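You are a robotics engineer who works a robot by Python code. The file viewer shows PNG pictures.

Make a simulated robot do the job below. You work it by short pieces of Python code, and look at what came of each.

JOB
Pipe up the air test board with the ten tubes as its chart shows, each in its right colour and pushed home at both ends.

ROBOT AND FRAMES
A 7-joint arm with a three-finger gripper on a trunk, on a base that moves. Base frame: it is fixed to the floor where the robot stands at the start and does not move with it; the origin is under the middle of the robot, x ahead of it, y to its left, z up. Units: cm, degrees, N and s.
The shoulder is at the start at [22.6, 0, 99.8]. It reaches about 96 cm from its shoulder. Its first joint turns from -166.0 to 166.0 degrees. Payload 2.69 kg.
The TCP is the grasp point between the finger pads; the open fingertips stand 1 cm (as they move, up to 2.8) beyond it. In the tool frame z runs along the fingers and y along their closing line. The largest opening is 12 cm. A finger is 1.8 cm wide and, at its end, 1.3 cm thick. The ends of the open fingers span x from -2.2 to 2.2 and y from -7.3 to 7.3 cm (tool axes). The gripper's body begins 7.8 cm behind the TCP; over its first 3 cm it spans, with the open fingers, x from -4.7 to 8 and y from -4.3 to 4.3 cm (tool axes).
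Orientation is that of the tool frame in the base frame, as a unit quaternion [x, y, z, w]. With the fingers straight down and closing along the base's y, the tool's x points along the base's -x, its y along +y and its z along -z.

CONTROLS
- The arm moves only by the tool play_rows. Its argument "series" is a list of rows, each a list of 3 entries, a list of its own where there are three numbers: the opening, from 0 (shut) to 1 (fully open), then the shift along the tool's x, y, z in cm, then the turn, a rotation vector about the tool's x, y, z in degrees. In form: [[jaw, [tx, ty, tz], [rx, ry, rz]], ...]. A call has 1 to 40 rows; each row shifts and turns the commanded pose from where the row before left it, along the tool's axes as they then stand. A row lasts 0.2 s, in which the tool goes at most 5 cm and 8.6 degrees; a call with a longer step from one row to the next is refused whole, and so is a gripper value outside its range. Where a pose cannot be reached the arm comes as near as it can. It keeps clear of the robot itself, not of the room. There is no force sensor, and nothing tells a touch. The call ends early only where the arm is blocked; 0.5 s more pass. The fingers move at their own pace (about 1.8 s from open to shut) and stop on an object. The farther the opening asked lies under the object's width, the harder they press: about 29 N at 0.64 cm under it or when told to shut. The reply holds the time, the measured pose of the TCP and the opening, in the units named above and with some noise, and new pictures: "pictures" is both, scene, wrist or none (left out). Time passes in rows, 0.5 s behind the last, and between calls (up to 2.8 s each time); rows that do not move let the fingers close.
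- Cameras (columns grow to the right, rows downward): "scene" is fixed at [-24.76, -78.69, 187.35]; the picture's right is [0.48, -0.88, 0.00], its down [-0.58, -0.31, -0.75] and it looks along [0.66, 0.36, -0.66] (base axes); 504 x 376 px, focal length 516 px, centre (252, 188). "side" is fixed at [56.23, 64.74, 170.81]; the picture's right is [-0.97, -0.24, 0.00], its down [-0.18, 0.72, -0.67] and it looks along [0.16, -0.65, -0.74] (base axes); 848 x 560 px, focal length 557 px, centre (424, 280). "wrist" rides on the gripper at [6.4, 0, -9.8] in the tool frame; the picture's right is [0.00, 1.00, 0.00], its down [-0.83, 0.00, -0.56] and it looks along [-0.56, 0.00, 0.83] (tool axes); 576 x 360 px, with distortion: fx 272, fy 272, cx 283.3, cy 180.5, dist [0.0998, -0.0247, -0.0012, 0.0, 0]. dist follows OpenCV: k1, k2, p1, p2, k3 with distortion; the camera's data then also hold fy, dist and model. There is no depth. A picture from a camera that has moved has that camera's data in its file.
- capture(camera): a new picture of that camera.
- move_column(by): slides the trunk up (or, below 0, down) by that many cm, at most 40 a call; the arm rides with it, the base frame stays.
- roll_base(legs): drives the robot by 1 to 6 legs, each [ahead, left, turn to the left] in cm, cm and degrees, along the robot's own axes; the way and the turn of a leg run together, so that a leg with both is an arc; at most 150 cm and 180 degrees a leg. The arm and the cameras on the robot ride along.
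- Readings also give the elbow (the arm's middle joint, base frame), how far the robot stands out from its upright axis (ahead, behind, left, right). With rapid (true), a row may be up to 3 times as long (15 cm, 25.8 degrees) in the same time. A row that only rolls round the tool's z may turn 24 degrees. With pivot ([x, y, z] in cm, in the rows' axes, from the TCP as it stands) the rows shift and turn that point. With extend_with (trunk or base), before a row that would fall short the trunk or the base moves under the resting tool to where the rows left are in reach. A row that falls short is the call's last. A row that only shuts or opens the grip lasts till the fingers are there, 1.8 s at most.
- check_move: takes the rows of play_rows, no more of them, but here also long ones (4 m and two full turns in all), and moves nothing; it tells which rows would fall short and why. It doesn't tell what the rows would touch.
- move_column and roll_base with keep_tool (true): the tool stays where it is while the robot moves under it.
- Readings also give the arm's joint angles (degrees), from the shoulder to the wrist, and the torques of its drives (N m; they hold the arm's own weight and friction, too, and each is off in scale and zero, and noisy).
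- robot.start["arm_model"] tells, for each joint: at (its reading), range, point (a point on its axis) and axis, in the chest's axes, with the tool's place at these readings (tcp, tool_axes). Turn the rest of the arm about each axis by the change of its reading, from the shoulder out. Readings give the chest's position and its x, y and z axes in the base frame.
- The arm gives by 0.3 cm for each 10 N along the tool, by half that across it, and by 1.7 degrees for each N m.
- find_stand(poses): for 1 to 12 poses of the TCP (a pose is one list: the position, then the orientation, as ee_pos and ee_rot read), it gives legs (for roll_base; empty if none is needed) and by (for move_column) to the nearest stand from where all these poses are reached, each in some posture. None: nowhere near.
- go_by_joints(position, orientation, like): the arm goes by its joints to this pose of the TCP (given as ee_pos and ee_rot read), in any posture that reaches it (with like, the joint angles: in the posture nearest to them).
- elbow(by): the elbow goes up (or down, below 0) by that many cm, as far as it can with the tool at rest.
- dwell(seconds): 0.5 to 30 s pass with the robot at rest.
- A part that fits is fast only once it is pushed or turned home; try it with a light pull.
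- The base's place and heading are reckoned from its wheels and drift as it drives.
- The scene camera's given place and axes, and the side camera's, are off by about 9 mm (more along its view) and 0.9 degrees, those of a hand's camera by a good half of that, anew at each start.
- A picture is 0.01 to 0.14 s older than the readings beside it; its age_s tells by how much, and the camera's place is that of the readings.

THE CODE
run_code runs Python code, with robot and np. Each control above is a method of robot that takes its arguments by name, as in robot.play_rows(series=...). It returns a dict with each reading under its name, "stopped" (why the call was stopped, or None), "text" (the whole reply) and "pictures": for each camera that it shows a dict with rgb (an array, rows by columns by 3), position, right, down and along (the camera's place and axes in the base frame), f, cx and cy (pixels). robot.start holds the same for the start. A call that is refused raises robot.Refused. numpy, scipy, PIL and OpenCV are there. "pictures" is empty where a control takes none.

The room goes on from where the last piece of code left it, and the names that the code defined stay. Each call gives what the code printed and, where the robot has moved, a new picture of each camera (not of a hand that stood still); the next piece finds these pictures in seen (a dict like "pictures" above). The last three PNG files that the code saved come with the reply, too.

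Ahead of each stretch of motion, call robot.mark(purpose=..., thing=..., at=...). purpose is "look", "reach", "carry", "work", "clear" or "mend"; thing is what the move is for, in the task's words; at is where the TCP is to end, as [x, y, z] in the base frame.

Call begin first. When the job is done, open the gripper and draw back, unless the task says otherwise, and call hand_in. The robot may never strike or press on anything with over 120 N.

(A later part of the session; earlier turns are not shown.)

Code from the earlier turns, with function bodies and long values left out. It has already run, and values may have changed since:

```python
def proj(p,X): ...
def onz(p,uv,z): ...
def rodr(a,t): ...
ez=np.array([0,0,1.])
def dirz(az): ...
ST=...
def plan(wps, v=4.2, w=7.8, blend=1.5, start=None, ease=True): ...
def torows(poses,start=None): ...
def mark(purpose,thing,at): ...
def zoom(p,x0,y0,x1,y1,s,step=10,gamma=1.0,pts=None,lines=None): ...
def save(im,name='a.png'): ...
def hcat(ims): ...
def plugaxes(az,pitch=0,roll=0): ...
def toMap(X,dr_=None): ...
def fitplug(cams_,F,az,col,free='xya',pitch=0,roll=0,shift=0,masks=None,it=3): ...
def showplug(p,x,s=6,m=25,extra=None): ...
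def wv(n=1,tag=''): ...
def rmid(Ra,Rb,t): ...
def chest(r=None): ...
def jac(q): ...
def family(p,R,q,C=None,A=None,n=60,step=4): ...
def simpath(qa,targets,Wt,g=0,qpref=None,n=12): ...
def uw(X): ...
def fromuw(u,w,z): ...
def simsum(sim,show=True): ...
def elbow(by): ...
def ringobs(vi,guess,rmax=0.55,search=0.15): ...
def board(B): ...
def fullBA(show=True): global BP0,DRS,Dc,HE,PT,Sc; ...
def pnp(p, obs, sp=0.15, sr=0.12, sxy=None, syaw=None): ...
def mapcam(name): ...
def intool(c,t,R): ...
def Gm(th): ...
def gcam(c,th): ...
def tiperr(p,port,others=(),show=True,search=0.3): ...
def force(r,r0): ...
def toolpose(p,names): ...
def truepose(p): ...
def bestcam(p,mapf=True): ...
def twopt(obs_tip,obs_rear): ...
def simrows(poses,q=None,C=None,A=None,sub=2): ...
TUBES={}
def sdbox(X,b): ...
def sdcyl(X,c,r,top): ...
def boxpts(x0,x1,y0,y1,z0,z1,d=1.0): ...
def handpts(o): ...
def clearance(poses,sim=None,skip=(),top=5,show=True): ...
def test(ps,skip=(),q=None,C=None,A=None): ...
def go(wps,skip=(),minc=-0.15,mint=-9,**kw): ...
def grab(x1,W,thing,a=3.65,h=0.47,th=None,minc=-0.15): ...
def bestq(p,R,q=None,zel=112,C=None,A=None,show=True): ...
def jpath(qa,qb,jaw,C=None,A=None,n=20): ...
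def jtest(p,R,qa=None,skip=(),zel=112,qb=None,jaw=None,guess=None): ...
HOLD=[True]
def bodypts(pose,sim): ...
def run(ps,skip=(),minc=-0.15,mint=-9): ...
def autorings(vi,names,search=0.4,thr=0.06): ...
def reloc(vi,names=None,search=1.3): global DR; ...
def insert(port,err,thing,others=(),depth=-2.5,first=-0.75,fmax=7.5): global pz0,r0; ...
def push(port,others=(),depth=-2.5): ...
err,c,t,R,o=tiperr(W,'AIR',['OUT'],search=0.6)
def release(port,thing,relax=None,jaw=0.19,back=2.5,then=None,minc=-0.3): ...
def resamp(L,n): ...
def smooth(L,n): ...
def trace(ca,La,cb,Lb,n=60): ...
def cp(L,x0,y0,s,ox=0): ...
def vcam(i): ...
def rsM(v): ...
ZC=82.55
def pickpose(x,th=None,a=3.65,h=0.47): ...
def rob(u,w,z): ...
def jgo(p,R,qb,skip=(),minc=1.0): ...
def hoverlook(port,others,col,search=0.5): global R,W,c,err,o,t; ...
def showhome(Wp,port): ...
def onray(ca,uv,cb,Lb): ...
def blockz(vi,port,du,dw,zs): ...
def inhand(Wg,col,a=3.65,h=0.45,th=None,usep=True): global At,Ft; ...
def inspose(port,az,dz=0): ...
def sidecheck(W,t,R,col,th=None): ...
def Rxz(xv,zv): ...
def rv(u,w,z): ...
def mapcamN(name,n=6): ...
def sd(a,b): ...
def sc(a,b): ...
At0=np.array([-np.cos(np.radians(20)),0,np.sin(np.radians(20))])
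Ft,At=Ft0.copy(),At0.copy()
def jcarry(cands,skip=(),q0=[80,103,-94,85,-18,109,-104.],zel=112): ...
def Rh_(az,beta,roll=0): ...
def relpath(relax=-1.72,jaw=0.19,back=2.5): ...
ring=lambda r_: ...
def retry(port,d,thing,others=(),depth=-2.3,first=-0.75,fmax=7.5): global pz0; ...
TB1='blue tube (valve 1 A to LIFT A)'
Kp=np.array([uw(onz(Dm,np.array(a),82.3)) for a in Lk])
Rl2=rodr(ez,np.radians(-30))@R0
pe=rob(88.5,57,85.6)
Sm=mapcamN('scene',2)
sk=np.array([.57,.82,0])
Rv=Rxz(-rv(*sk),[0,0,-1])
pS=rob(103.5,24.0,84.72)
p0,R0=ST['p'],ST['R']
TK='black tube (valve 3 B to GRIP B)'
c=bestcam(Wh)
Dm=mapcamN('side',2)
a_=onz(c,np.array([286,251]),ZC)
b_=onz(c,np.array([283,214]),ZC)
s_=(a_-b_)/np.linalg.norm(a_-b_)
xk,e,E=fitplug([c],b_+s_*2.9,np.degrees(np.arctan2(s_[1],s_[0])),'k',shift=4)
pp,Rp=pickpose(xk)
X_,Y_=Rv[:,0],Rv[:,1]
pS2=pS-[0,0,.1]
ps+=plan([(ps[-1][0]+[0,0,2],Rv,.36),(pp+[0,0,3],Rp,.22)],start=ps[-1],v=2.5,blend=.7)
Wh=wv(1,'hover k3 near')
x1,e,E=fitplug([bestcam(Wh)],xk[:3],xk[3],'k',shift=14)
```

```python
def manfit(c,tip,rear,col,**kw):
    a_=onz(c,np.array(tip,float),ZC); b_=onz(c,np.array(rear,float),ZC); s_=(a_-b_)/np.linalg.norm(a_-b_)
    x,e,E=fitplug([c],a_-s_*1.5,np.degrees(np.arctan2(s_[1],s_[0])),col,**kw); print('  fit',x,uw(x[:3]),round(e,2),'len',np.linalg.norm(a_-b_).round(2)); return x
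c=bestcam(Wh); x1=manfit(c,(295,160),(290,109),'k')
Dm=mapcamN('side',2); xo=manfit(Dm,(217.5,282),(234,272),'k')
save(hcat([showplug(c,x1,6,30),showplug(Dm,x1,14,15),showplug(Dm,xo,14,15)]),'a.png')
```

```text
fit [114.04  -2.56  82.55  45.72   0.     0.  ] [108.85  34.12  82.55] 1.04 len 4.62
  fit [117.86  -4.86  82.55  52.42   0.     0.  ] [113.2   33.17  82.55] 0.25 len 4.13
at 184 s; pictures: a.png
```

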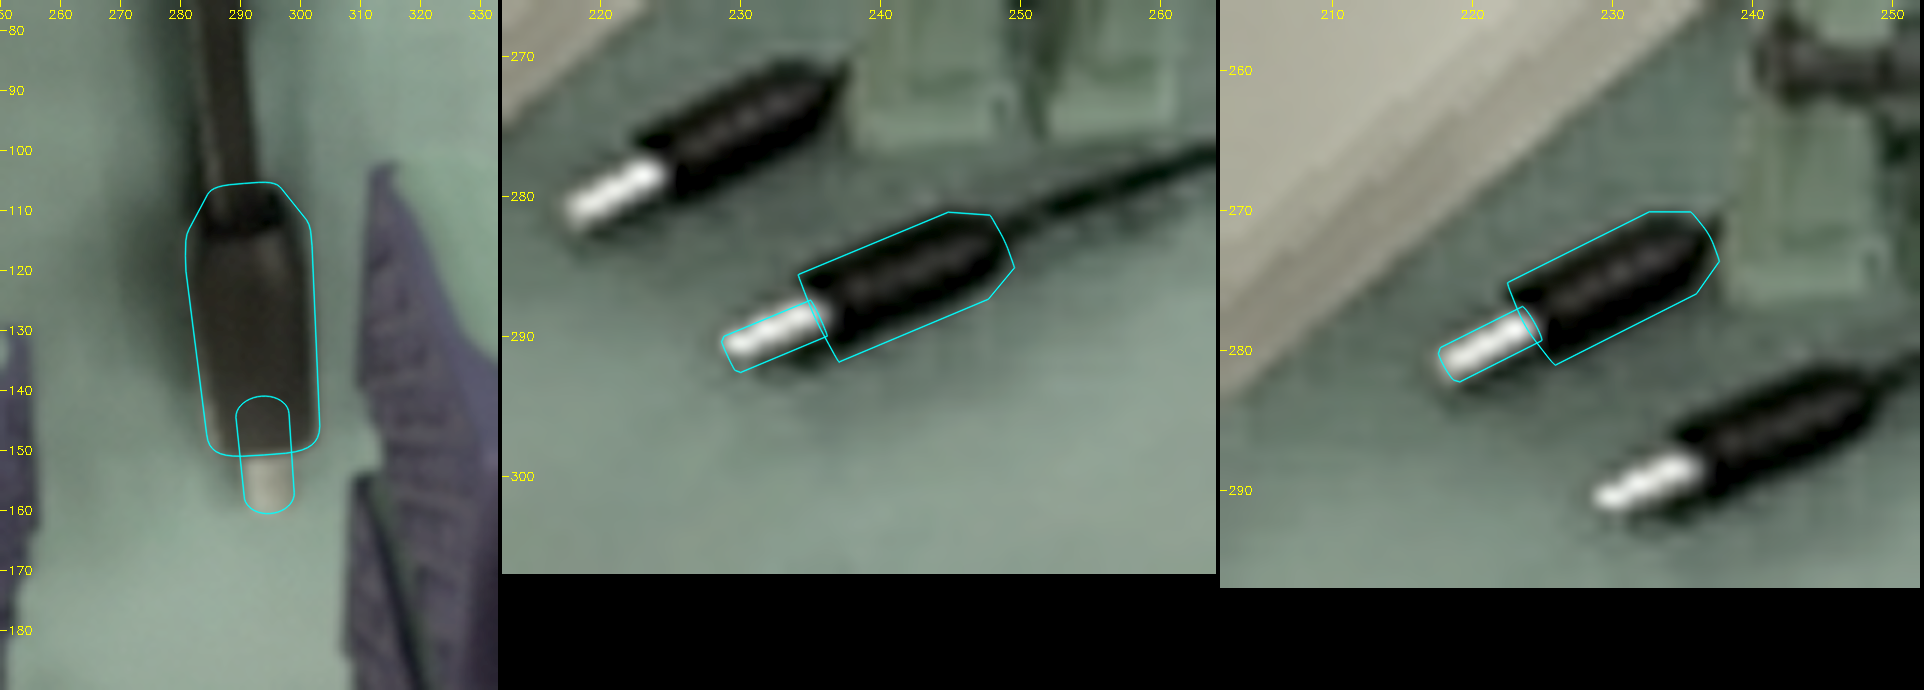

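```python
r=grab(x1,Wh,TK,minc=-.4); Wg=wv(1,'held k3'); im=inhand(Wg,'k'); print(Ft,At); save(im,'a.png')
p0,R0=ST['p'],ST['R']
def yawpath(R0,R1,ccw,ts,pw=1.0):
    # yaw about the vertical one way round, pitching over at the same time
    a0=np.degrees(np.arctan2(R0[1,1],R0[0,1])); a1=np.degrees(np.arctan2(R1[1,1],R1[0,1])); d=(a1-a0)%360
    if not ccw: d-=360
    R1b=rodr(ez,-np.radians(d))@R1
    return [rodr(ez,np.radians(d*t))@rmid(R0,R1b,t**pw) for t in ts]
ph_,Rh=inspose('GB',72,2.2)
for pw in (1,2):
    Rs=yawpath(R0,Rh,True,[.05,.35,.65,.9],pw)
    wp=[(p0+[0,0,4],Rs[0]),(rob(100,24,97),Rs[1]),(rob(92,17,100),Rs[2]),(rob(85,14,100),Rs[3]),(ph_+[0,0,3],Rh),(ph_,Rh)]
    ps=plan(wp,blend=1.5); sim,a,b=test(ps+[(ph_-[0,0,z],Rh,0) for z in (1,2,3,3.75)],skip=['GB'])
    print({k:v for k,v in b.items() if v[1] in('forearm','elbow','upper','wrist') and v[0]<10})
```

```text
sim: min elbow z 105.4, end elbow [ 69.7  -12.   105.38], end q [ 16.  93. -88.  55. -76.  77. 140.], margins [146.  29.  59.  52.  88.  37.  27.], reach err 0.00
  clear(6 rows): table -0.2 tip@3; wall 5.3 body@2; ~b2 5.8 elbow@5; GA 9.5 elbow@3; P 9.7 upper@5
t 185.8 pos [111.6   -6.02  85.32] err [ 0.04 -0.16  0.22] rot err [ 0.1  -0.15 -0.1 ] open 1.33 stopped None
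  q [16.0, 93.0, -88.5, 54.8, -76.1, 77.2, 140.5] elbow [69.25, -12.11, 105.68] chest z 103.57
  view 63 held k3 cam-cmd [-0.1  -0.02  0.51] [ 0.07 -0.06 -0.11]
  in hand [-1.46 -0.1   3.6 ] 1.13 pitch free [-1.34 -0.12  3.56] [-1.03 14.17] 0.81
[-1.37 -0.12  3.61] [-0.82 -0.01  0.58]
  sim: min elbow z 91.8, end elbow [ 44.55 -21.68  91.78], end q [ 61.  69. -66.  91. -58.  97. -67.], margins [100.  17.  59.  40.  76.  16.  36.], reach err 0.00
  clear(35 rows): c1 0.0 plug@34; table 0.8 plug@0; coil4 2.4 elbow@34; v4 2.5 elbow@34; board 2.8 plug@34
{'coil4': (2.4, 'elbow', 34), 'v4': (2.5, 'elbow', 34), 'v3': (3.1, 'elbow', 34), 'coil3': (3.1, 'elbow', 34), '4B': (3.2, 'forearm', 34), '3A': (3.9, 'forearm', 34), '4A': (4.0, 'forearm', 34), '~b2': (4.4, 'forearm', 34), '3B': (5.2, 'forearm', 34), 'v2': (6.6, 'elbow', 34), 'coil2': (6.7, 'elbow', 34), '2B': (9.4, 'elbow', 29), 'SA': (9.7, 'forearm', 34)}
  sim: min elbow z 91.8, end elbow [ 44.54 -21.69  91.8 ], end q [ 61.  69. -66.  91. -58.  96. -67.], margins [102.  16.  59.  44.  87.  10.  36.], reach err 0.00
  clear(35 rows): c1 0.0 plug@34; table 1.0 plug@0; coil4 2.4 elbow@34; v4 2.5 elbow@34; board 2.8 plug@34
{'coil4': (2.4, 'elbow', 34), 'v4': (2.5, 'elbow', 34), 'v3': (3.1, 'elbow', 34), 'coil3': (3.2, 'elbow', 34), '4B': (3.2, 'forearm', 34), '3A': (3.9, 'forearm', 34), '4A': (4.0, 'forearm', 34), '~b2': (4.4, 'forearm', 34), '3B': (5.2, 'forearm', 34), 'v2': (6.6, 'elbow', 34), 'coil2': (6.7, 'elbow', 34), '2B': (9.5, 'elbow', 34), 'SA': (9.7, 'forearm', 34)}
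at 186 s; pictures: scene, wrist, side, a.png
```

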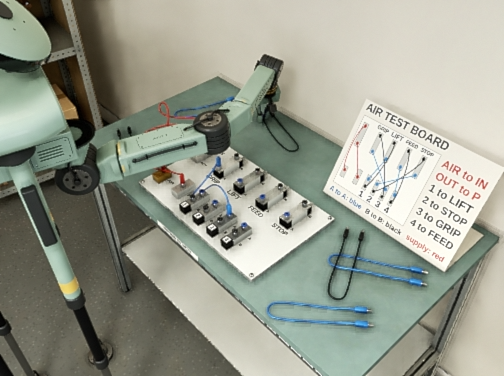

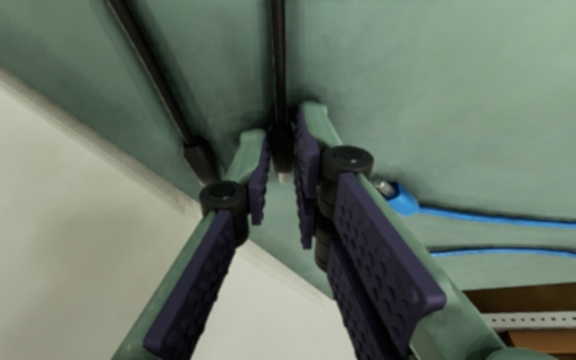

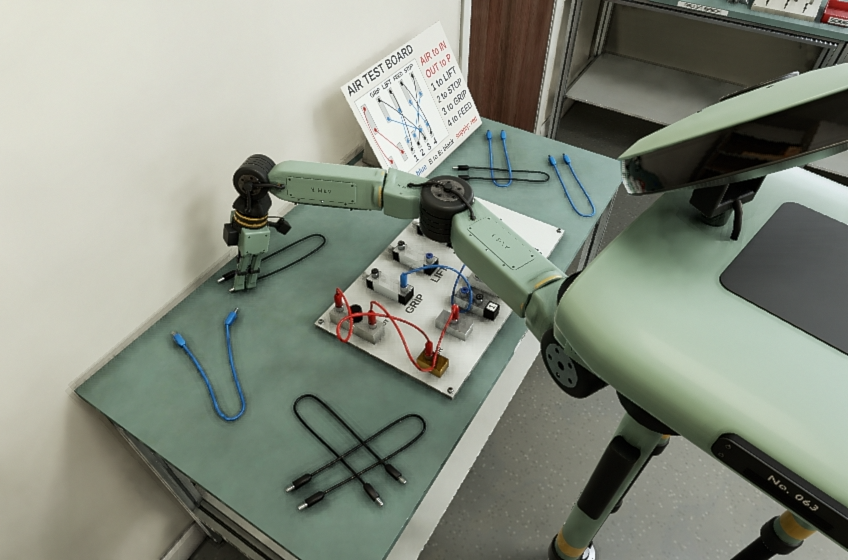

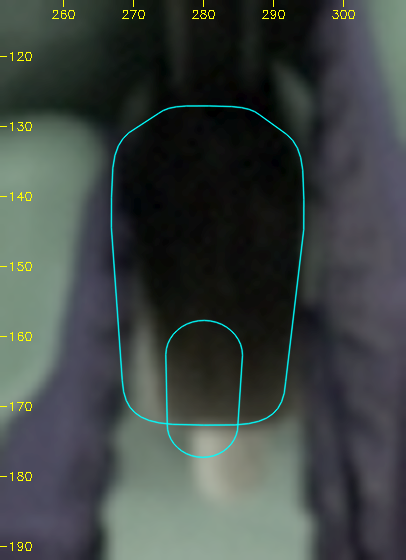

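```python
Ft=np.array([-1.44,0.02,3.63]); At=At0.copy()
ph_,Rh=inspose('GB',72,2.2); Rs=yawpath(R0,Rh,True,[.03,.25],2)
mark('carry',TK,ph_)
r=go([(p0+[0,0,4],Rs[0]),(rob(100,24,102),Rs[1])])
try:
    jcarry([inspose('GB',72,11)],q0=[70,103,-94,85,-18,100,-104.])
    r=go([(ph_,Rh)],v=3.5)
    hoverlook('GB',['LB','LA'],'k')
except RuntimeError as e: print(e)
```

```text
sim: min elbow z 106.2, end elbow [ 67.72 -11.58 114.74], end q [ 18. 108. -86.  46. -65. 107.  85.], margins [146.  16.  59.  44.  89.   8.  35.], reach err 0.00
  clear(9 rows): table 1.4 plug@0; wall 5.3 body@0; ~b2 6.5 elbow@0; GA 10.0 elbow@0; P 10.1 upper@0
t 188.1 pos [101.37 -10.82 102.34] err [-0.16 -0.19  0.34] rot err [ 0.18  0.02 -0.17] open 1.33 stopped None
  q [17.7, 106.1, -81.6, 45.9, -68.9, 108.6, 86.2] elbow [68.18, -11.9, 114.22] chest z 103.57
  bestq [ 65. 104. -95.  85.  -5.  84. -92.] [ 41.81 -22.67 111.97]
  joint path uwz [[98.0, 21.0, 102.0], [96.0, 20.0, 101.0], [94.0, 18.0, 101.0], [91.0, 17.0, 101.0], [88.0, 16.0, 101.0], [86.0, 15.0, 102.0], [83.0, 14.0, 103.0]]
  sim: min elbow z 112.0, end elbow [ 41.81 -22.67 111.97], end q [ 65. 104. -95.  85.  -5.  84. -92.], margins [99. 18. 52. 46. 98.  8. 80.], reach err 0.00
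  clear(20 rows): GB 9.5 plug@14; wall 9.9 cam@2; GA 9.9 plug@17; ~b2 10.2 plug@17; c1 10.8 plug@13
t 192.5 pos [ 83.08 -13.77 102.57] err [0.04 0.01 0.  ] rot err [-0.07 -0.01  0.14] open 1.33 stopped None
  q [65.6, 100.1, -90.7, 85.0, -10.0, 84.8, -87.9] elbow [41.79, -23.28, 109.89] chest z 103.53
  sim: min elbow z 105.5, end elbow [ 41.66 -23.61 105.46], end q [ 65.  94. -96.  86. -15.  82. -94.], margins [ 98.  25.  51.  61. 149.  31.  78.], reach err 0.00
  clear(5 rows): GB 2.2 plug@4; c1 3.8 plug@4; GA 4.7 tip@4; ~b2 5.1 tip@4; LB 5.3 box@4
t 193.9 pos [ 83.09 -13.59  93.79] err [0.05 0.19 0.02] rot err [ 0.04 -0.05  0.02] open 1.33 stopped None
  q [65.4, 93.4, -96.7, 86.2, -15.5, 81.6, -93.9] elbow [41.59, -23.75, 105.58] chest z 103.81
  view 64 over GB cam-cmd [-0.07 -0.14 -0.15] [-0.11 -0.07  0.1 ]
  ring GB [281.91 196.26] 0.014  ring LB [296.14 356.5 ] 0.676  ring LA [ 98.41 374.22] 0.565
  pnp [ 0.05 -0.03 -0.01 -0.01 -0.01 -0.01] 0.01 tip-port (u,w,z) [ 0.04 -0.18  2.04] axis [ 0. -0. -1.]
at 194 s; pictures: scene, wrist, side, a.png
```

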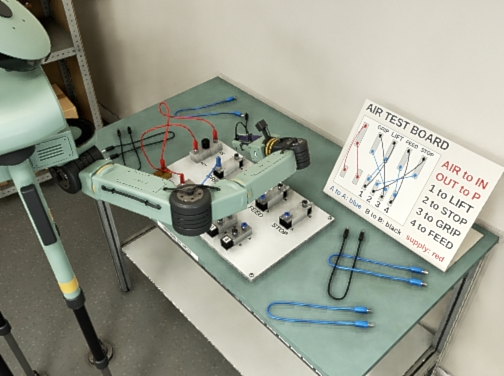

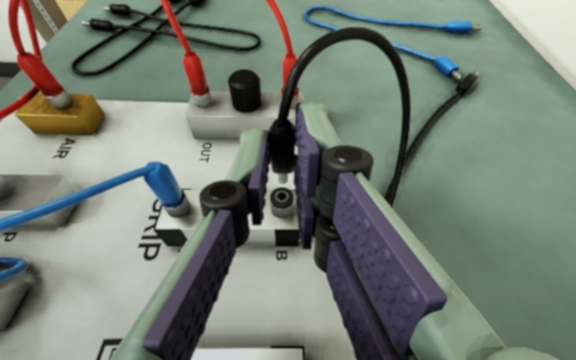

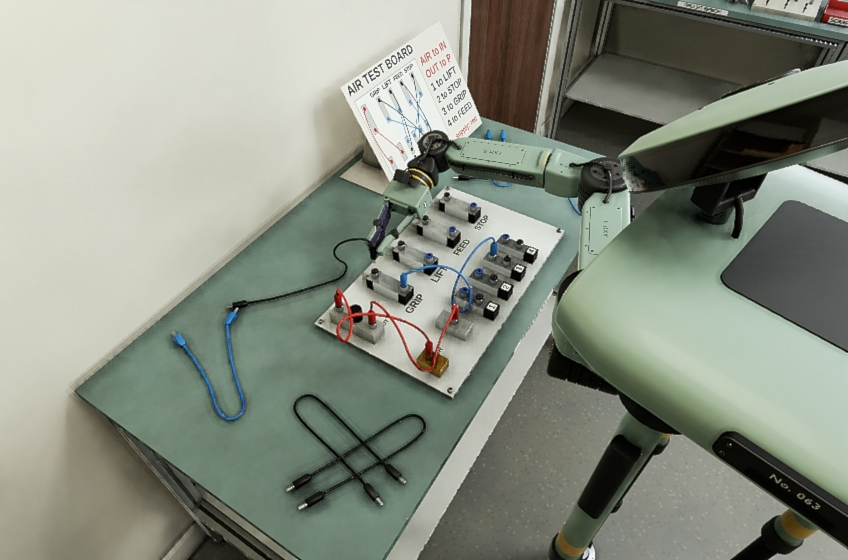

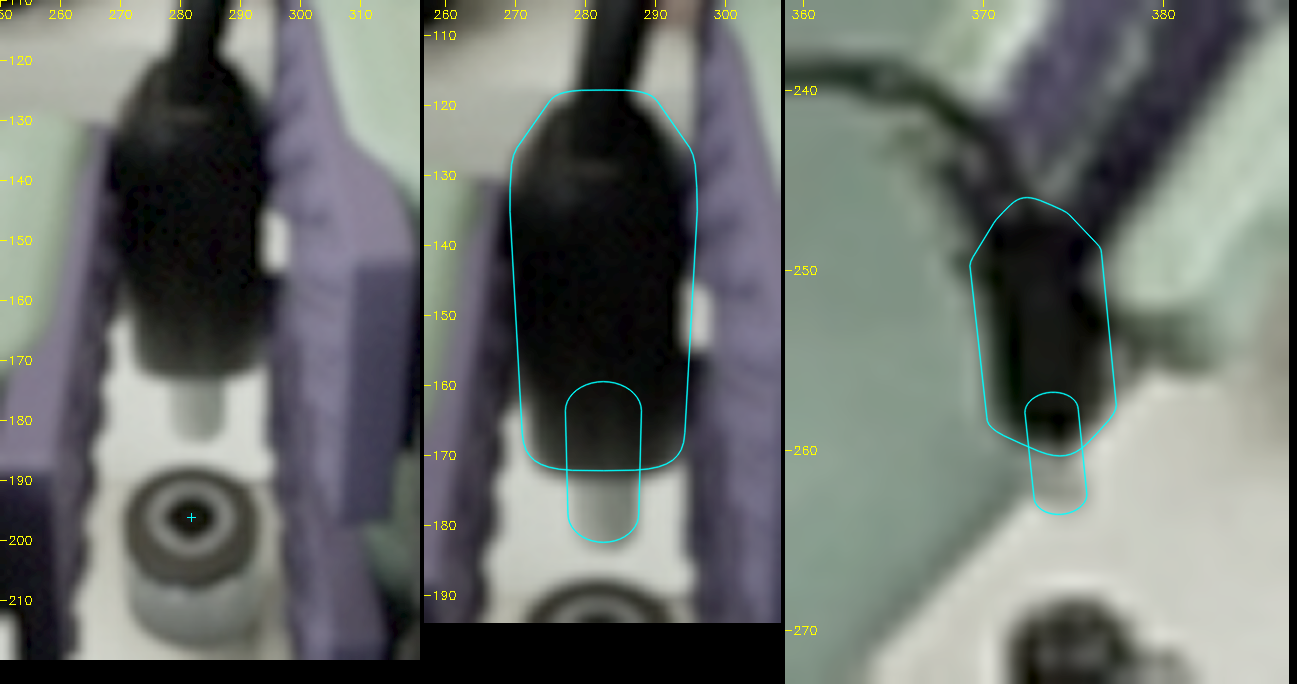

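```python
Wp=insert('GB',err+fromuw(0,-.05,0),TK,others=[],depth=-2.3); showhome(Wp,'GB')
```

```text
entered: F [ 0.86  0.64 -2.93] err [-0.04  0.03  0.33] open 1.33
  pushed: F [ -0.84   1.09 -14.46] err [-0.06  0.1   0.78] open 1.33
  view 65 home GB cam-cmd [-0.18 -0.17  0.61] [ 0.63 -0.61  0.06]
at 196 s; pictures: scene, wrist, side, a.png
```

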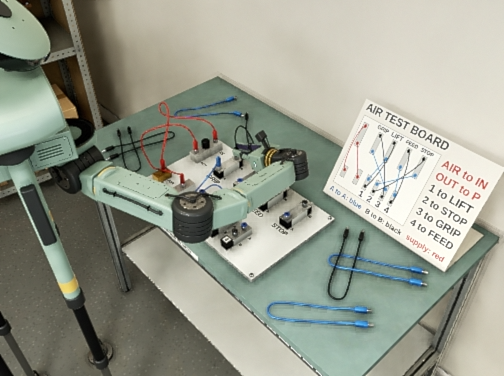

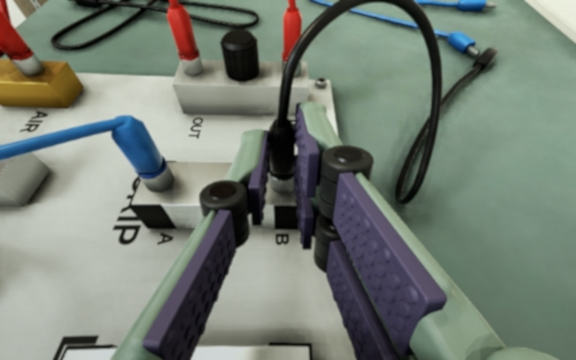

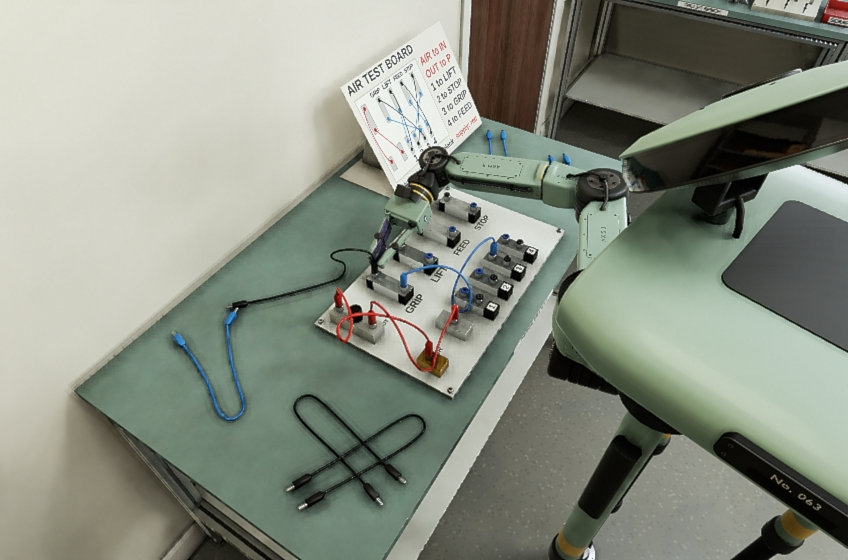

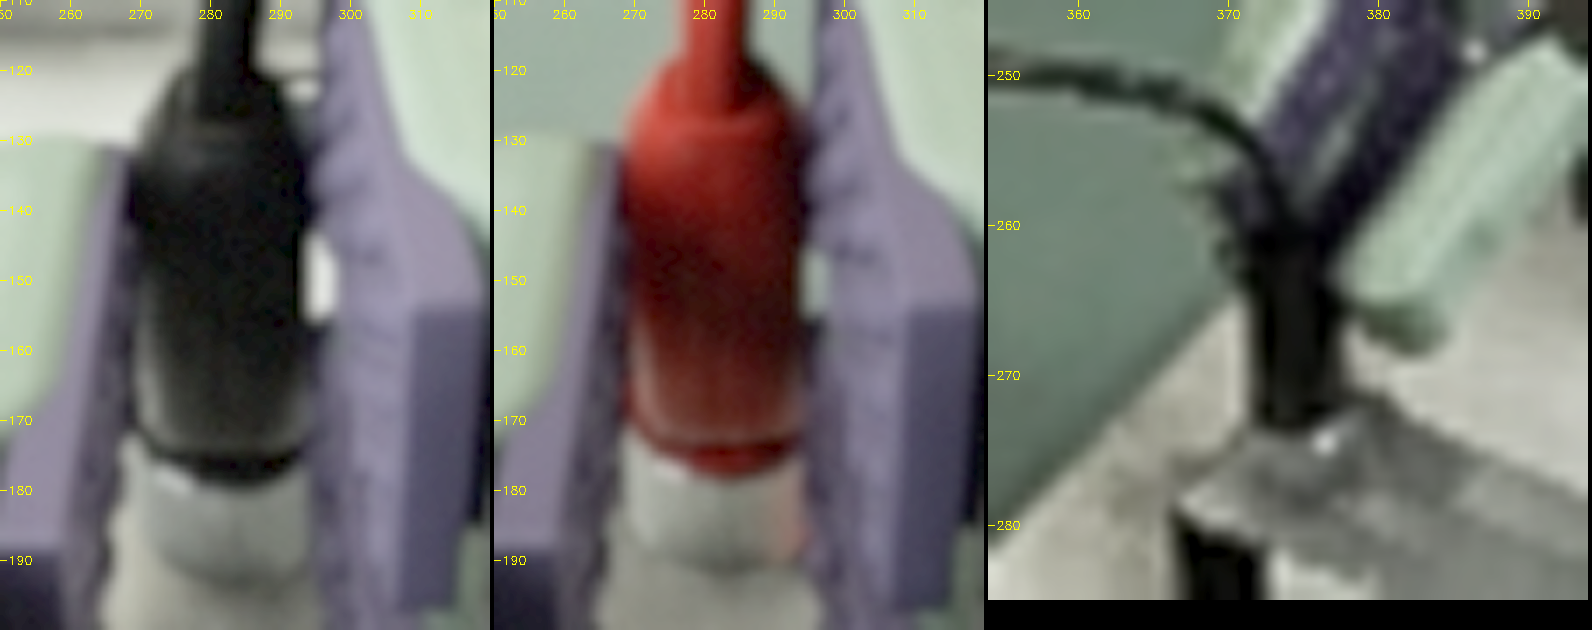

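```python
Dm=mapcamN('side',3); Sm=mapcamN('scene',3)
save(hcat([zoom(Dm,212,288,262,335,13,step=10,gamma=.8),zoom(Sm,228,102,262,130,13,step=10,gamma=.8),zoom(Wp,435,22,510,85,7,step=10,gamma=.7)]),'a.png')
```

```text
at 196 s; pictures: a.png
```

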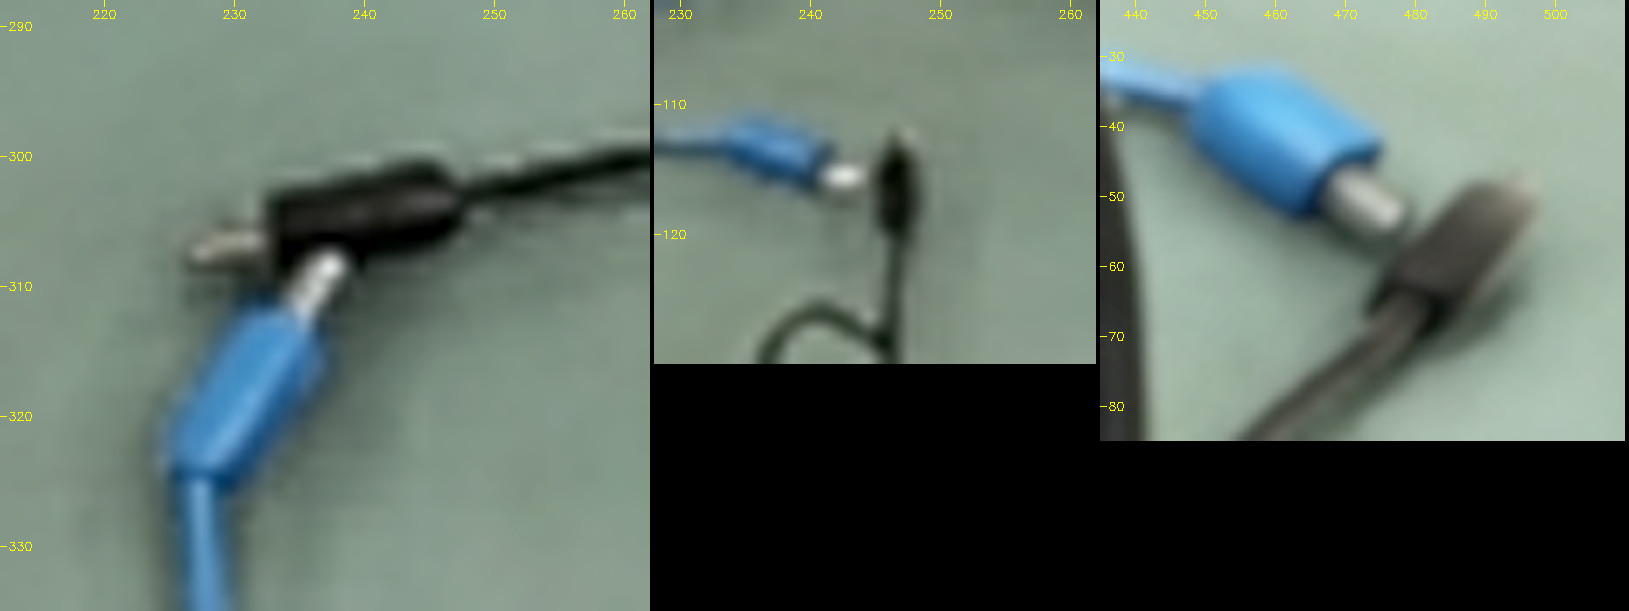

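```python
xk=manfit(Dm,(226.5,307.6),(247.7,303),'k'); xb1=manfit(Dm,(238.2,307.5),(227.3,325),'b')
xb2=manfit(Dm,(172,331),(185,346),'b')
save(hcat([showplug(Dm,xk,13,14),showplug(Dm,xb1,13,14),showplug(Dm,xb2,13,14)]),'a.png')
A_=plugaxes(xk[3]); 
for d in (1.45,0,-2.9): print(d,(xb1[:3]+dirz(xb1[3])*d-xk[:3])@A_)
pp,Rp=pickpose(xk); H,nm=handpts(2.6); Xh=np.array([toMap(x) for x in (pp+H[:,:3]@Rp.T)[nm=='tip']]); Y=(Xh-xk[:3])@A_; low=Y[:,2]<0.7
print('low finger points: along',Y[low&(Y[:,1]>0),0].min(),Y[low&(Y[:,1]>0),0].max(),'lat',Y[low,1].min(),Y[low,1].max())
```

```text
fit [112.31   1.93  82.55  27.4    0.     0.  ] [105.77  37.82  82.55] 0.6 len 4.32
  fit [111.27   3.91  82.55 -90.68   0.     0.  ] [104.15  39.36  82.55] 0.3 len 4.73
  fit [119.66  11.8   82.55 -32.36   0.     0.  ] [109.57  49.52  82.55] 0.38 len 5.22
1.45 [-0.69  0.96  0.  ]
0 [-0.01  2.23  0.  ]
-2.9 [1.35 4.79 0.  ]
low finger points: along -3.9201959132272783 -0.6429836134850858 lat -2.6500000000000026 2.6500000000000017
at 196 s; pictures: a.png
```

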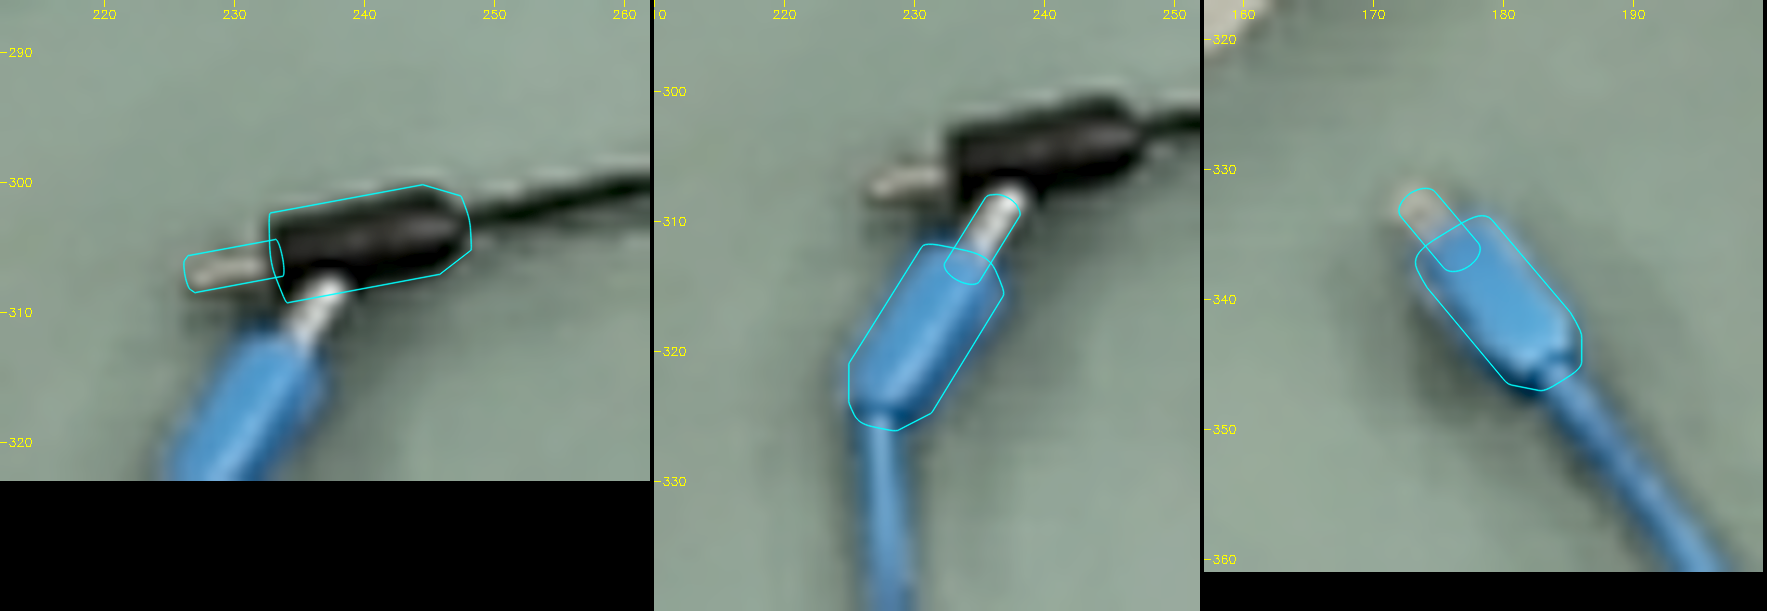

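```python
TUBES['k3']=resamp(np.array([[83.6,17.8,90.5],[85,18,94],[88,18.5,95],[91,19,92],[92,19,87],[91,20,83],[92,24,82.3],[97,30,82.3],[103.5,35.6,82.5]]),40)
v60=vcam(60)
b2s=cp([(595,100),(575,77),(520,100),(460,165),(410,245),(370,335),(348,410),(345,470),(370,515),(410,520),(445,495),(458,420),(440,345),(385,285),(300,250),(230,248),(140,268),(60,292)],395,225,6)
b2w=cp([(868,640),(862,685),(820,697),(760,675),(690,630),(630,575),(575,530),(535,505),(518,530),(520,580),(550,620),(575,635),(582,600),(565,550),(520,480),(465,412)],120,170,4)
TUBES['b2']=trace(Dm,b2s[:-2],v60,b2w); TUBES['b2']=np.r_[TUBES['b2'],np.linspace(TUBES['b2'][-1],[76.4,17.8,90.4],7)]
save(hcat([zoom(Dm,320,225,515,330,5,lines=[(proj(Dm,[fromuw(*x) for x in TUBES[k]]),(255,255,0)) for k in('b2','k3')]),zoom(Sm,185,120,260,225,6,lines=[(proj(Sm,[fromuw(*x) for x in TUBES[k]]),(255,255,0)) for k in('b2','k3')])]),'a.png')
HOLD[0]=False; pre,w0,bk=relpath(); R0=ST['R']; Rs=yawpath(R0,Rp,False,[.3,.7],.7)
nxt=[(w0[0]+bk*1+[0,0,9],R0),(rob(90,17,104),Rs[0]),(rob(99,29,99),Rs[1],.2),(pp+[0,0,6],Rp),(pp+[0,0,3],Rp)]
ps=pre+plan([w0]+nxt,start=pre[-1],v=3.6,blend=1.0); sim,a,b=test(ps,skip=['GB']); HOLD[0]=True
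```

```text
len 40.0 mean gap 0.45 [[66.0, -0.0, 90.0], [66.0, 2.0, 93.0], [67.0, 6.0, 93.0], [67.0, 9.0, 91.0], [68.0, 11.0, 88.0], [67.0, 13.0, 85.0], [65.0, 15.0, 83.0], [63.0, 14.0, 86.0], [65.0, 12.0, 89.0], [67.0, 12.0, 91.0], [71.0, 13.0, 91.0], [73.0, 15.0, 90.0]]
  sim: min elbow z 103.4, end elbow [ 67.12 -12.93 113.5 ], end q [  20.  107. -102.   74.  -68.   64.  172.], margins [89.  0. 45. 39. 86. 15.  0.], reach err 0.00
  clear(39 rows): ~k3 -0.0 tip@0; c1 1.2 tip@1; LB 2.1 box@1; c2 2.8 box@0; table 3.1 tip@38
at 196 s; pictures: a.png
```

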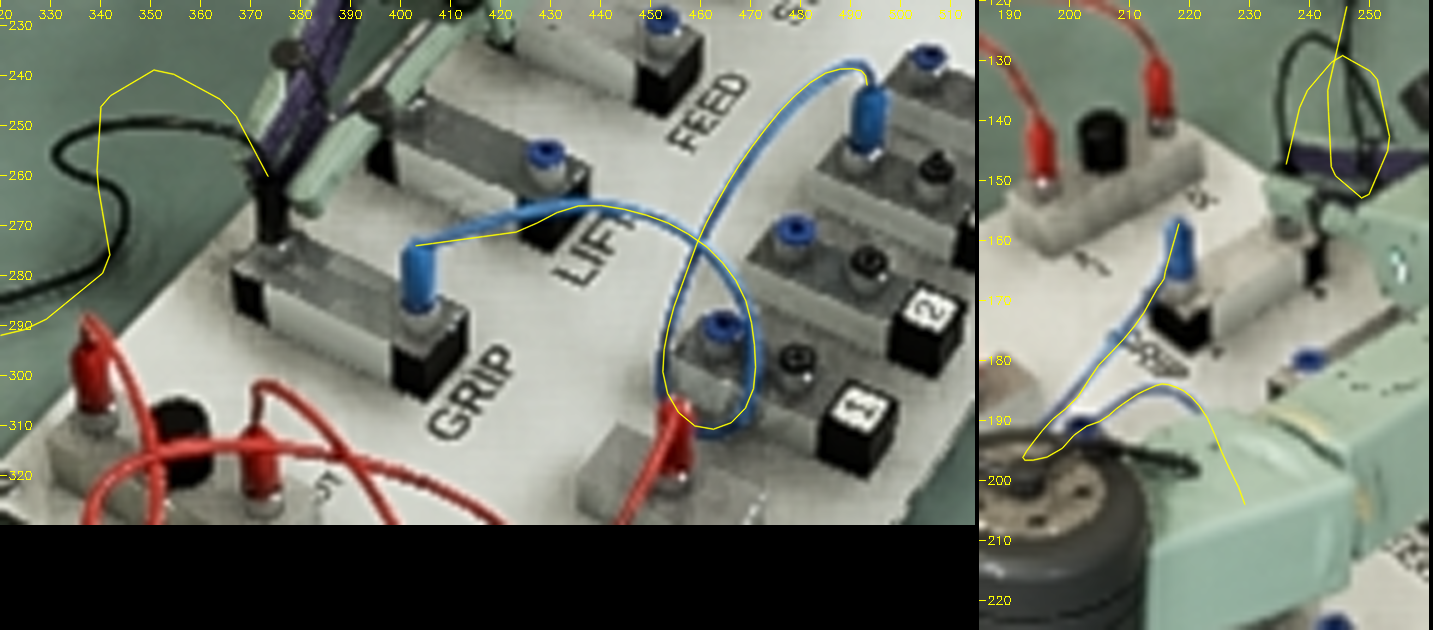

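```python
HOLD[0]=False
for qq,el in family(pp,Rp,np.array([20,100,-95,74,-68,64,165.]))[::3]: print(qq.round(0),el)
for pw,zz in ((1.,100),(1.6,100),(.7,99)):
    Rs=yawpath(R0,Rp,False,[.25,.65],pw)
    nxt=[(w0[0]+bk*1+[0,0,5],R0),(rob(92,13,zz),Rs[0]),(rob(100,26,zz-3),Rs[1],.2),(pp+[0,0,6],Rp),(pp+[0,0,3],Rp)]
    ps=pre+plan([w0]+nxt,start=pre[-1],v=3.6,blend=1.0); sim,a,b=test(ps+[(pp,Rp,.2)],skip=['GB'])
    print(robot.check_move(series=torows(ps))['text'])
HOLD[0]=True
```

```text
[   7.  124. -138.   75.  -29.   44.  154.] [ 68.82  -5.92 121.58]
[  10.  121. -132.   75.  -37.   46.  159.] [ 68.45  -7.5  120.36]
[  13.  118. -125.   75.  -45.   49.  163.] [ 68.1   -9.04 118.89]
[  16.  114. -119.   75.  -52.   52.  166.] [ 67.8  -10.5  117.15]
[  18.  110. -112.   75.  -60.   56.  169.] [ 67.56 -11.81 115.12]
[  19.  106. -106.   75.  -67.   60.  172.] [ 67.39 -12.92 112.81]
  sim: min elbow z 103.4, end elbow [ 67.38 -12.97 112.69], end q [  19.  106. -105.   75.  -68.   60.  172.], margins [90.  0. 42. 37. 79. 18.  0.], reach err 0.00
  clear(39 rows): ~k3 -0.0 tip@0; table 0.1 tip@38; c1 1.2 tip@1; LB 2.1 box@1; c2 2.8 box@0
every row is in reach
  sim: min elbow z 103.4, end elbow [ 67.38 -12.97 112.7 ], end q [  19.  106. -105.   75.  -68.   60.  172.], margins [87.  0. 42. 28. 61. 16.  0.], reach err 0.00
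  clear(39 rows): ~k3 -0.0 tip@0; table 0.1 tip@38; c1 1.2 tip@1; LB 2.1 box@1; c2 2.8 box@0
every row is in reach
  sim: min elbow z 103.4, end elbow [ 67.38 -12.97 112.69], end q [  19.  106. -105.   75.  -68.   60.  172.], margins [93.  0. 42. 43. 88. 20.  0.], reach err 0.00
  clear(39 rows): ~k3 -0.0 tip@0; table 0.1 tip@38; c1 1.2 tip@1; LB 2.1 box@1; c2 2.8 box@0
every row is in reach
at 196 s; pictures: scene, wrist, side
```

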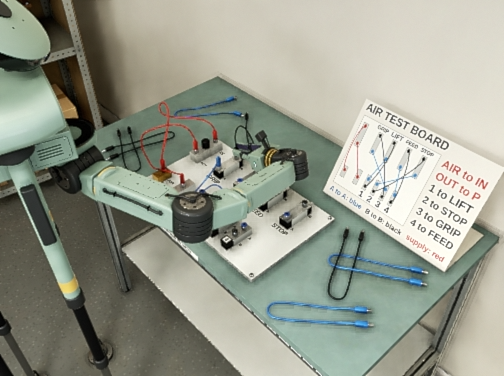

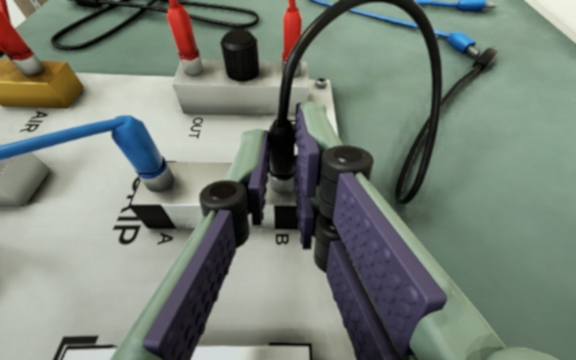

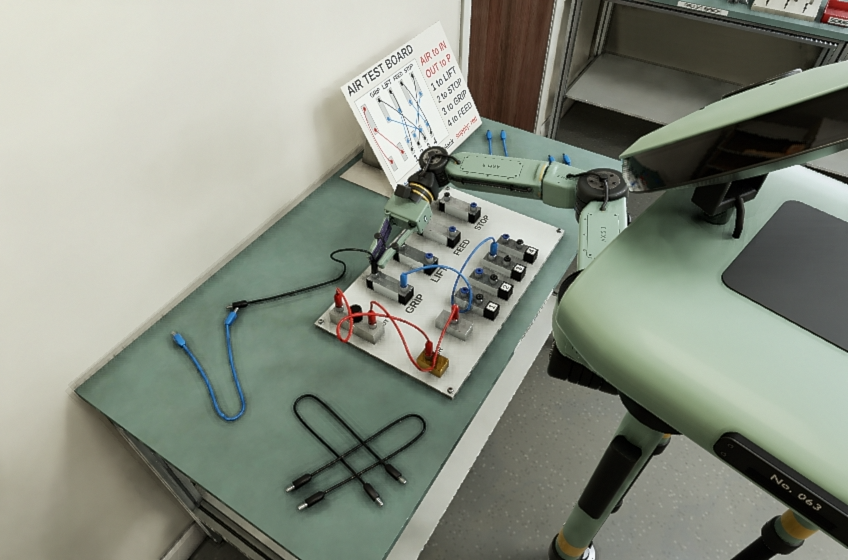

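```python
Rs=yawpath(R0,Rp,False,[.25,.65],.8)
nxt=[(w0[0]+bk*1+[0,0,5],R0),(rob(93,12,100),Rs[0]),(rob(101,26,96),Rs[1],.2),(pp+[0,0,6],Rp),(pp+[0,0,3],Rp)]
r=release('GB',TK,relax=-1.72,then=nxt)
Wh=wv(1,'hover k3 free'); c=bestcam(Wh); x1,e,E=fitplug([c],xk[:3],xk[3],'k',shift=14); print(x1,e,x1-xk)
save(showplug(c,x1,6,45),'a.png')
```

```text
relax to -1.72
  sim: min elbow z 103.4, end elbow [ 67.12 -12.93 113.5 ], end q [  20.  107. -102.   74.  -68.   64.  172.], margins [93.  0. 45. 44. 85. 20.  0.], reach err 0.00
  clear(38 rows): ~k3 -0.0 tip@0; c1 1.2 tip@1; LB 2.1 box@1; c2 2.8 box@0; table 3.1 tip@37
t 205.8 pos [109.29  -0.83  88.4 ] err [-0.03 -0.16 -0.02] rot err [0.04 0.23 0.23] open 2.34 stopped None
  q [20.0, 104.6, -99.2, 73.8, -70.6, 65.9, 172.1] elbow [67.41, -12.96, 112.63] chest z 103.8
  view 66 hover k3 free cam-cmd [0.01 0.02 0.03] [0.12 0.16 0.2 ]
[112.23   2.04  82.55  29.07   0.     0.  ] 1.0942396531471876 [-0.08  0.11  0.    1.68  0.    0.  ]
at 206 s; pictures: scene, wrist, side, a.png
```

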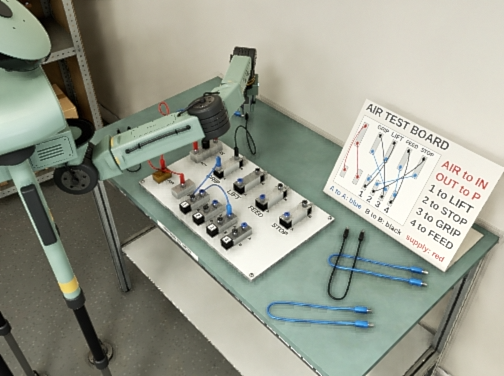

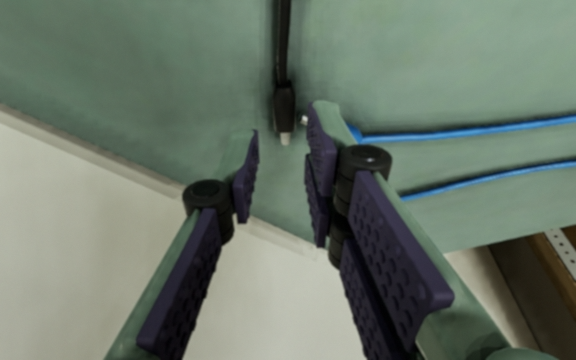

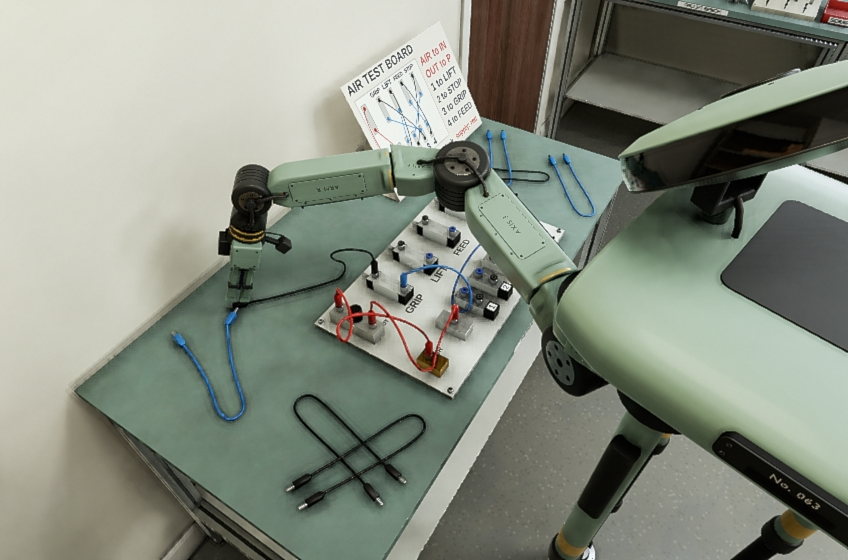

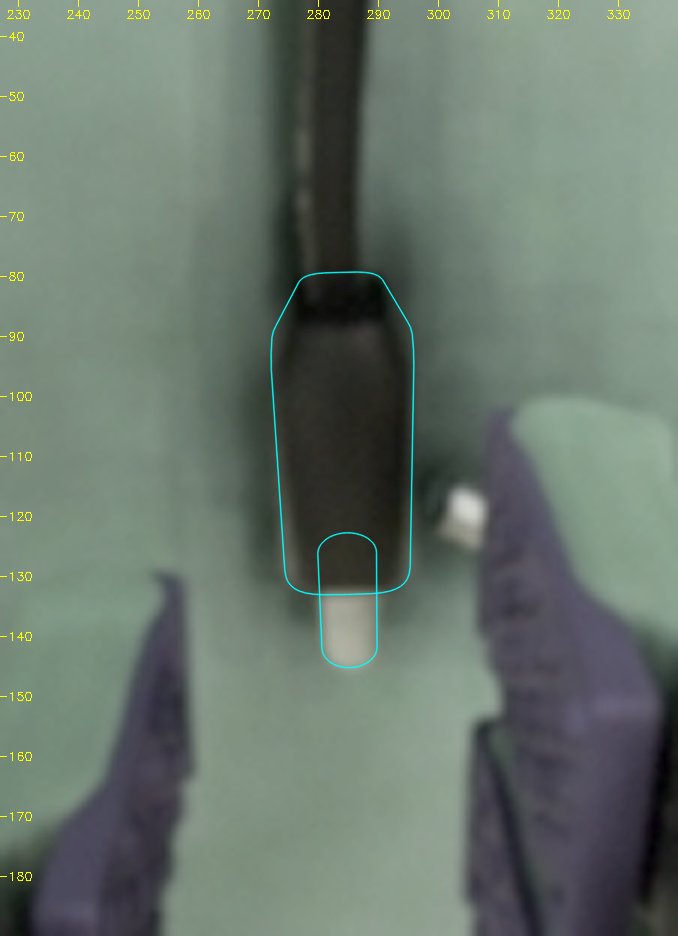

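```python
r=grab(x1,Wh,TK,minc=-.3); Wg=wv(1,'held k3b'); im=inhand(Wg,'k',usep=False); print(Ft,At); save(im,'a.png')
p0,R0=ST['p'],ST['R']; Ft=np.array([-1.42,0.02,3.62]); At=At0.copy()
for az in (42,50):
    ph_,Rh=inspose('3B',az,2.2); Rs=yawpath(R0,Rh,True,[.02,.3,.55,.8,.95],1.5)
    wp=[(p0+[0,0,5],Rs[0]),(rob(97,30,103),Rs[1]),(rob(84,23,109),Rs[2]),(rob(72,12,108),Rs[3]),(rob(62,0,102),Rs[4]),(ph_+[0,0,3],Rh),(ph_,Rh)]
    ps=plan(wp,blend=1.5); sim,a,b=test(ps+[(ph_-[0,0,z],Rh,0) for z in (1,2,3,3.75)],skip=['3B','k3'])
    print({k:v for k,v in b.items() if v[1] in('forearm','elbow','upper','wrist') and v[0]<10})
    print(robot.check_move(series=torows(ps[1::2]+[(ph_-[0,0,4.5],Rh,0)]))['text'])
```

```text
sim: min elbow z 112.7, end elbow [ 67.47 -12.4  114.14], end q [  19.  109. -109.   75.  -63.   57.  169.], margins [144.  15.  38.  72.  95.  51.   0.], reach err 0.00
  clear(6 rows): table 0.1 tip@3; ~k3 0.4 tip@5; wall 9.9 tip@0; IN 10.0 cam@5; reg 10.5 cam@3
t 207.6 pos [109.28  -0.46  85.43] err [-0.01  0.09  0.02] rot err [-0.14  0.07  0.03] open 1.35 stopped None
  q [20.2, 102.5, -100.8, 75.3, -72.4, 63.0, 171.6] elbow [67.18, -13.6, 111.01] chest z 103.81
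  view 67 held k3b cam-cmd [-0.06  0.05 -0.03] [-0.08 -0.02  0.11]
  in hand [-1.47 -0.06  3.61] 1.18 pitch free [-1.54 -0.06  3.63] [-1.48  3.53] 1.22
[-1.57 -0.06  3.68] [-0.94 -0.01  0.34]
  sim: min elbow z 81.2, end elbow [22.33 -8.5  82.89], end q [109.  52. -66. 103. -51. 105. -66.], margins [55. 10. 46. 14. 83.  3.  3.], reach err 0.00
  clear(35 rows): v3 0.0 plug@34; 4B 0.8 knuckle@34; 3A 0.9 tip@34; coil3 1.2 plug@34; ~b2 1.6 tip@34
{}
every row is in reach
  sim: min elbow z 83.4, end elbow [ 22.02 -11.15  86.28], end q [106.  59. -70.  98. -46. 106. -73.], margins [58. 10. 46. 17. 84.  1.  3.], reach err 0.00
  clear(36 rows): v3 0.0 plug@35; 3A 0.8 tip@35; 4B 0.8 knuckle@35; coil3 1.2 plug@35; ~b2 1.4 tip@35
{}
every row is in reach
at 208 s; pictures: scene, wrist, side, a.png
```

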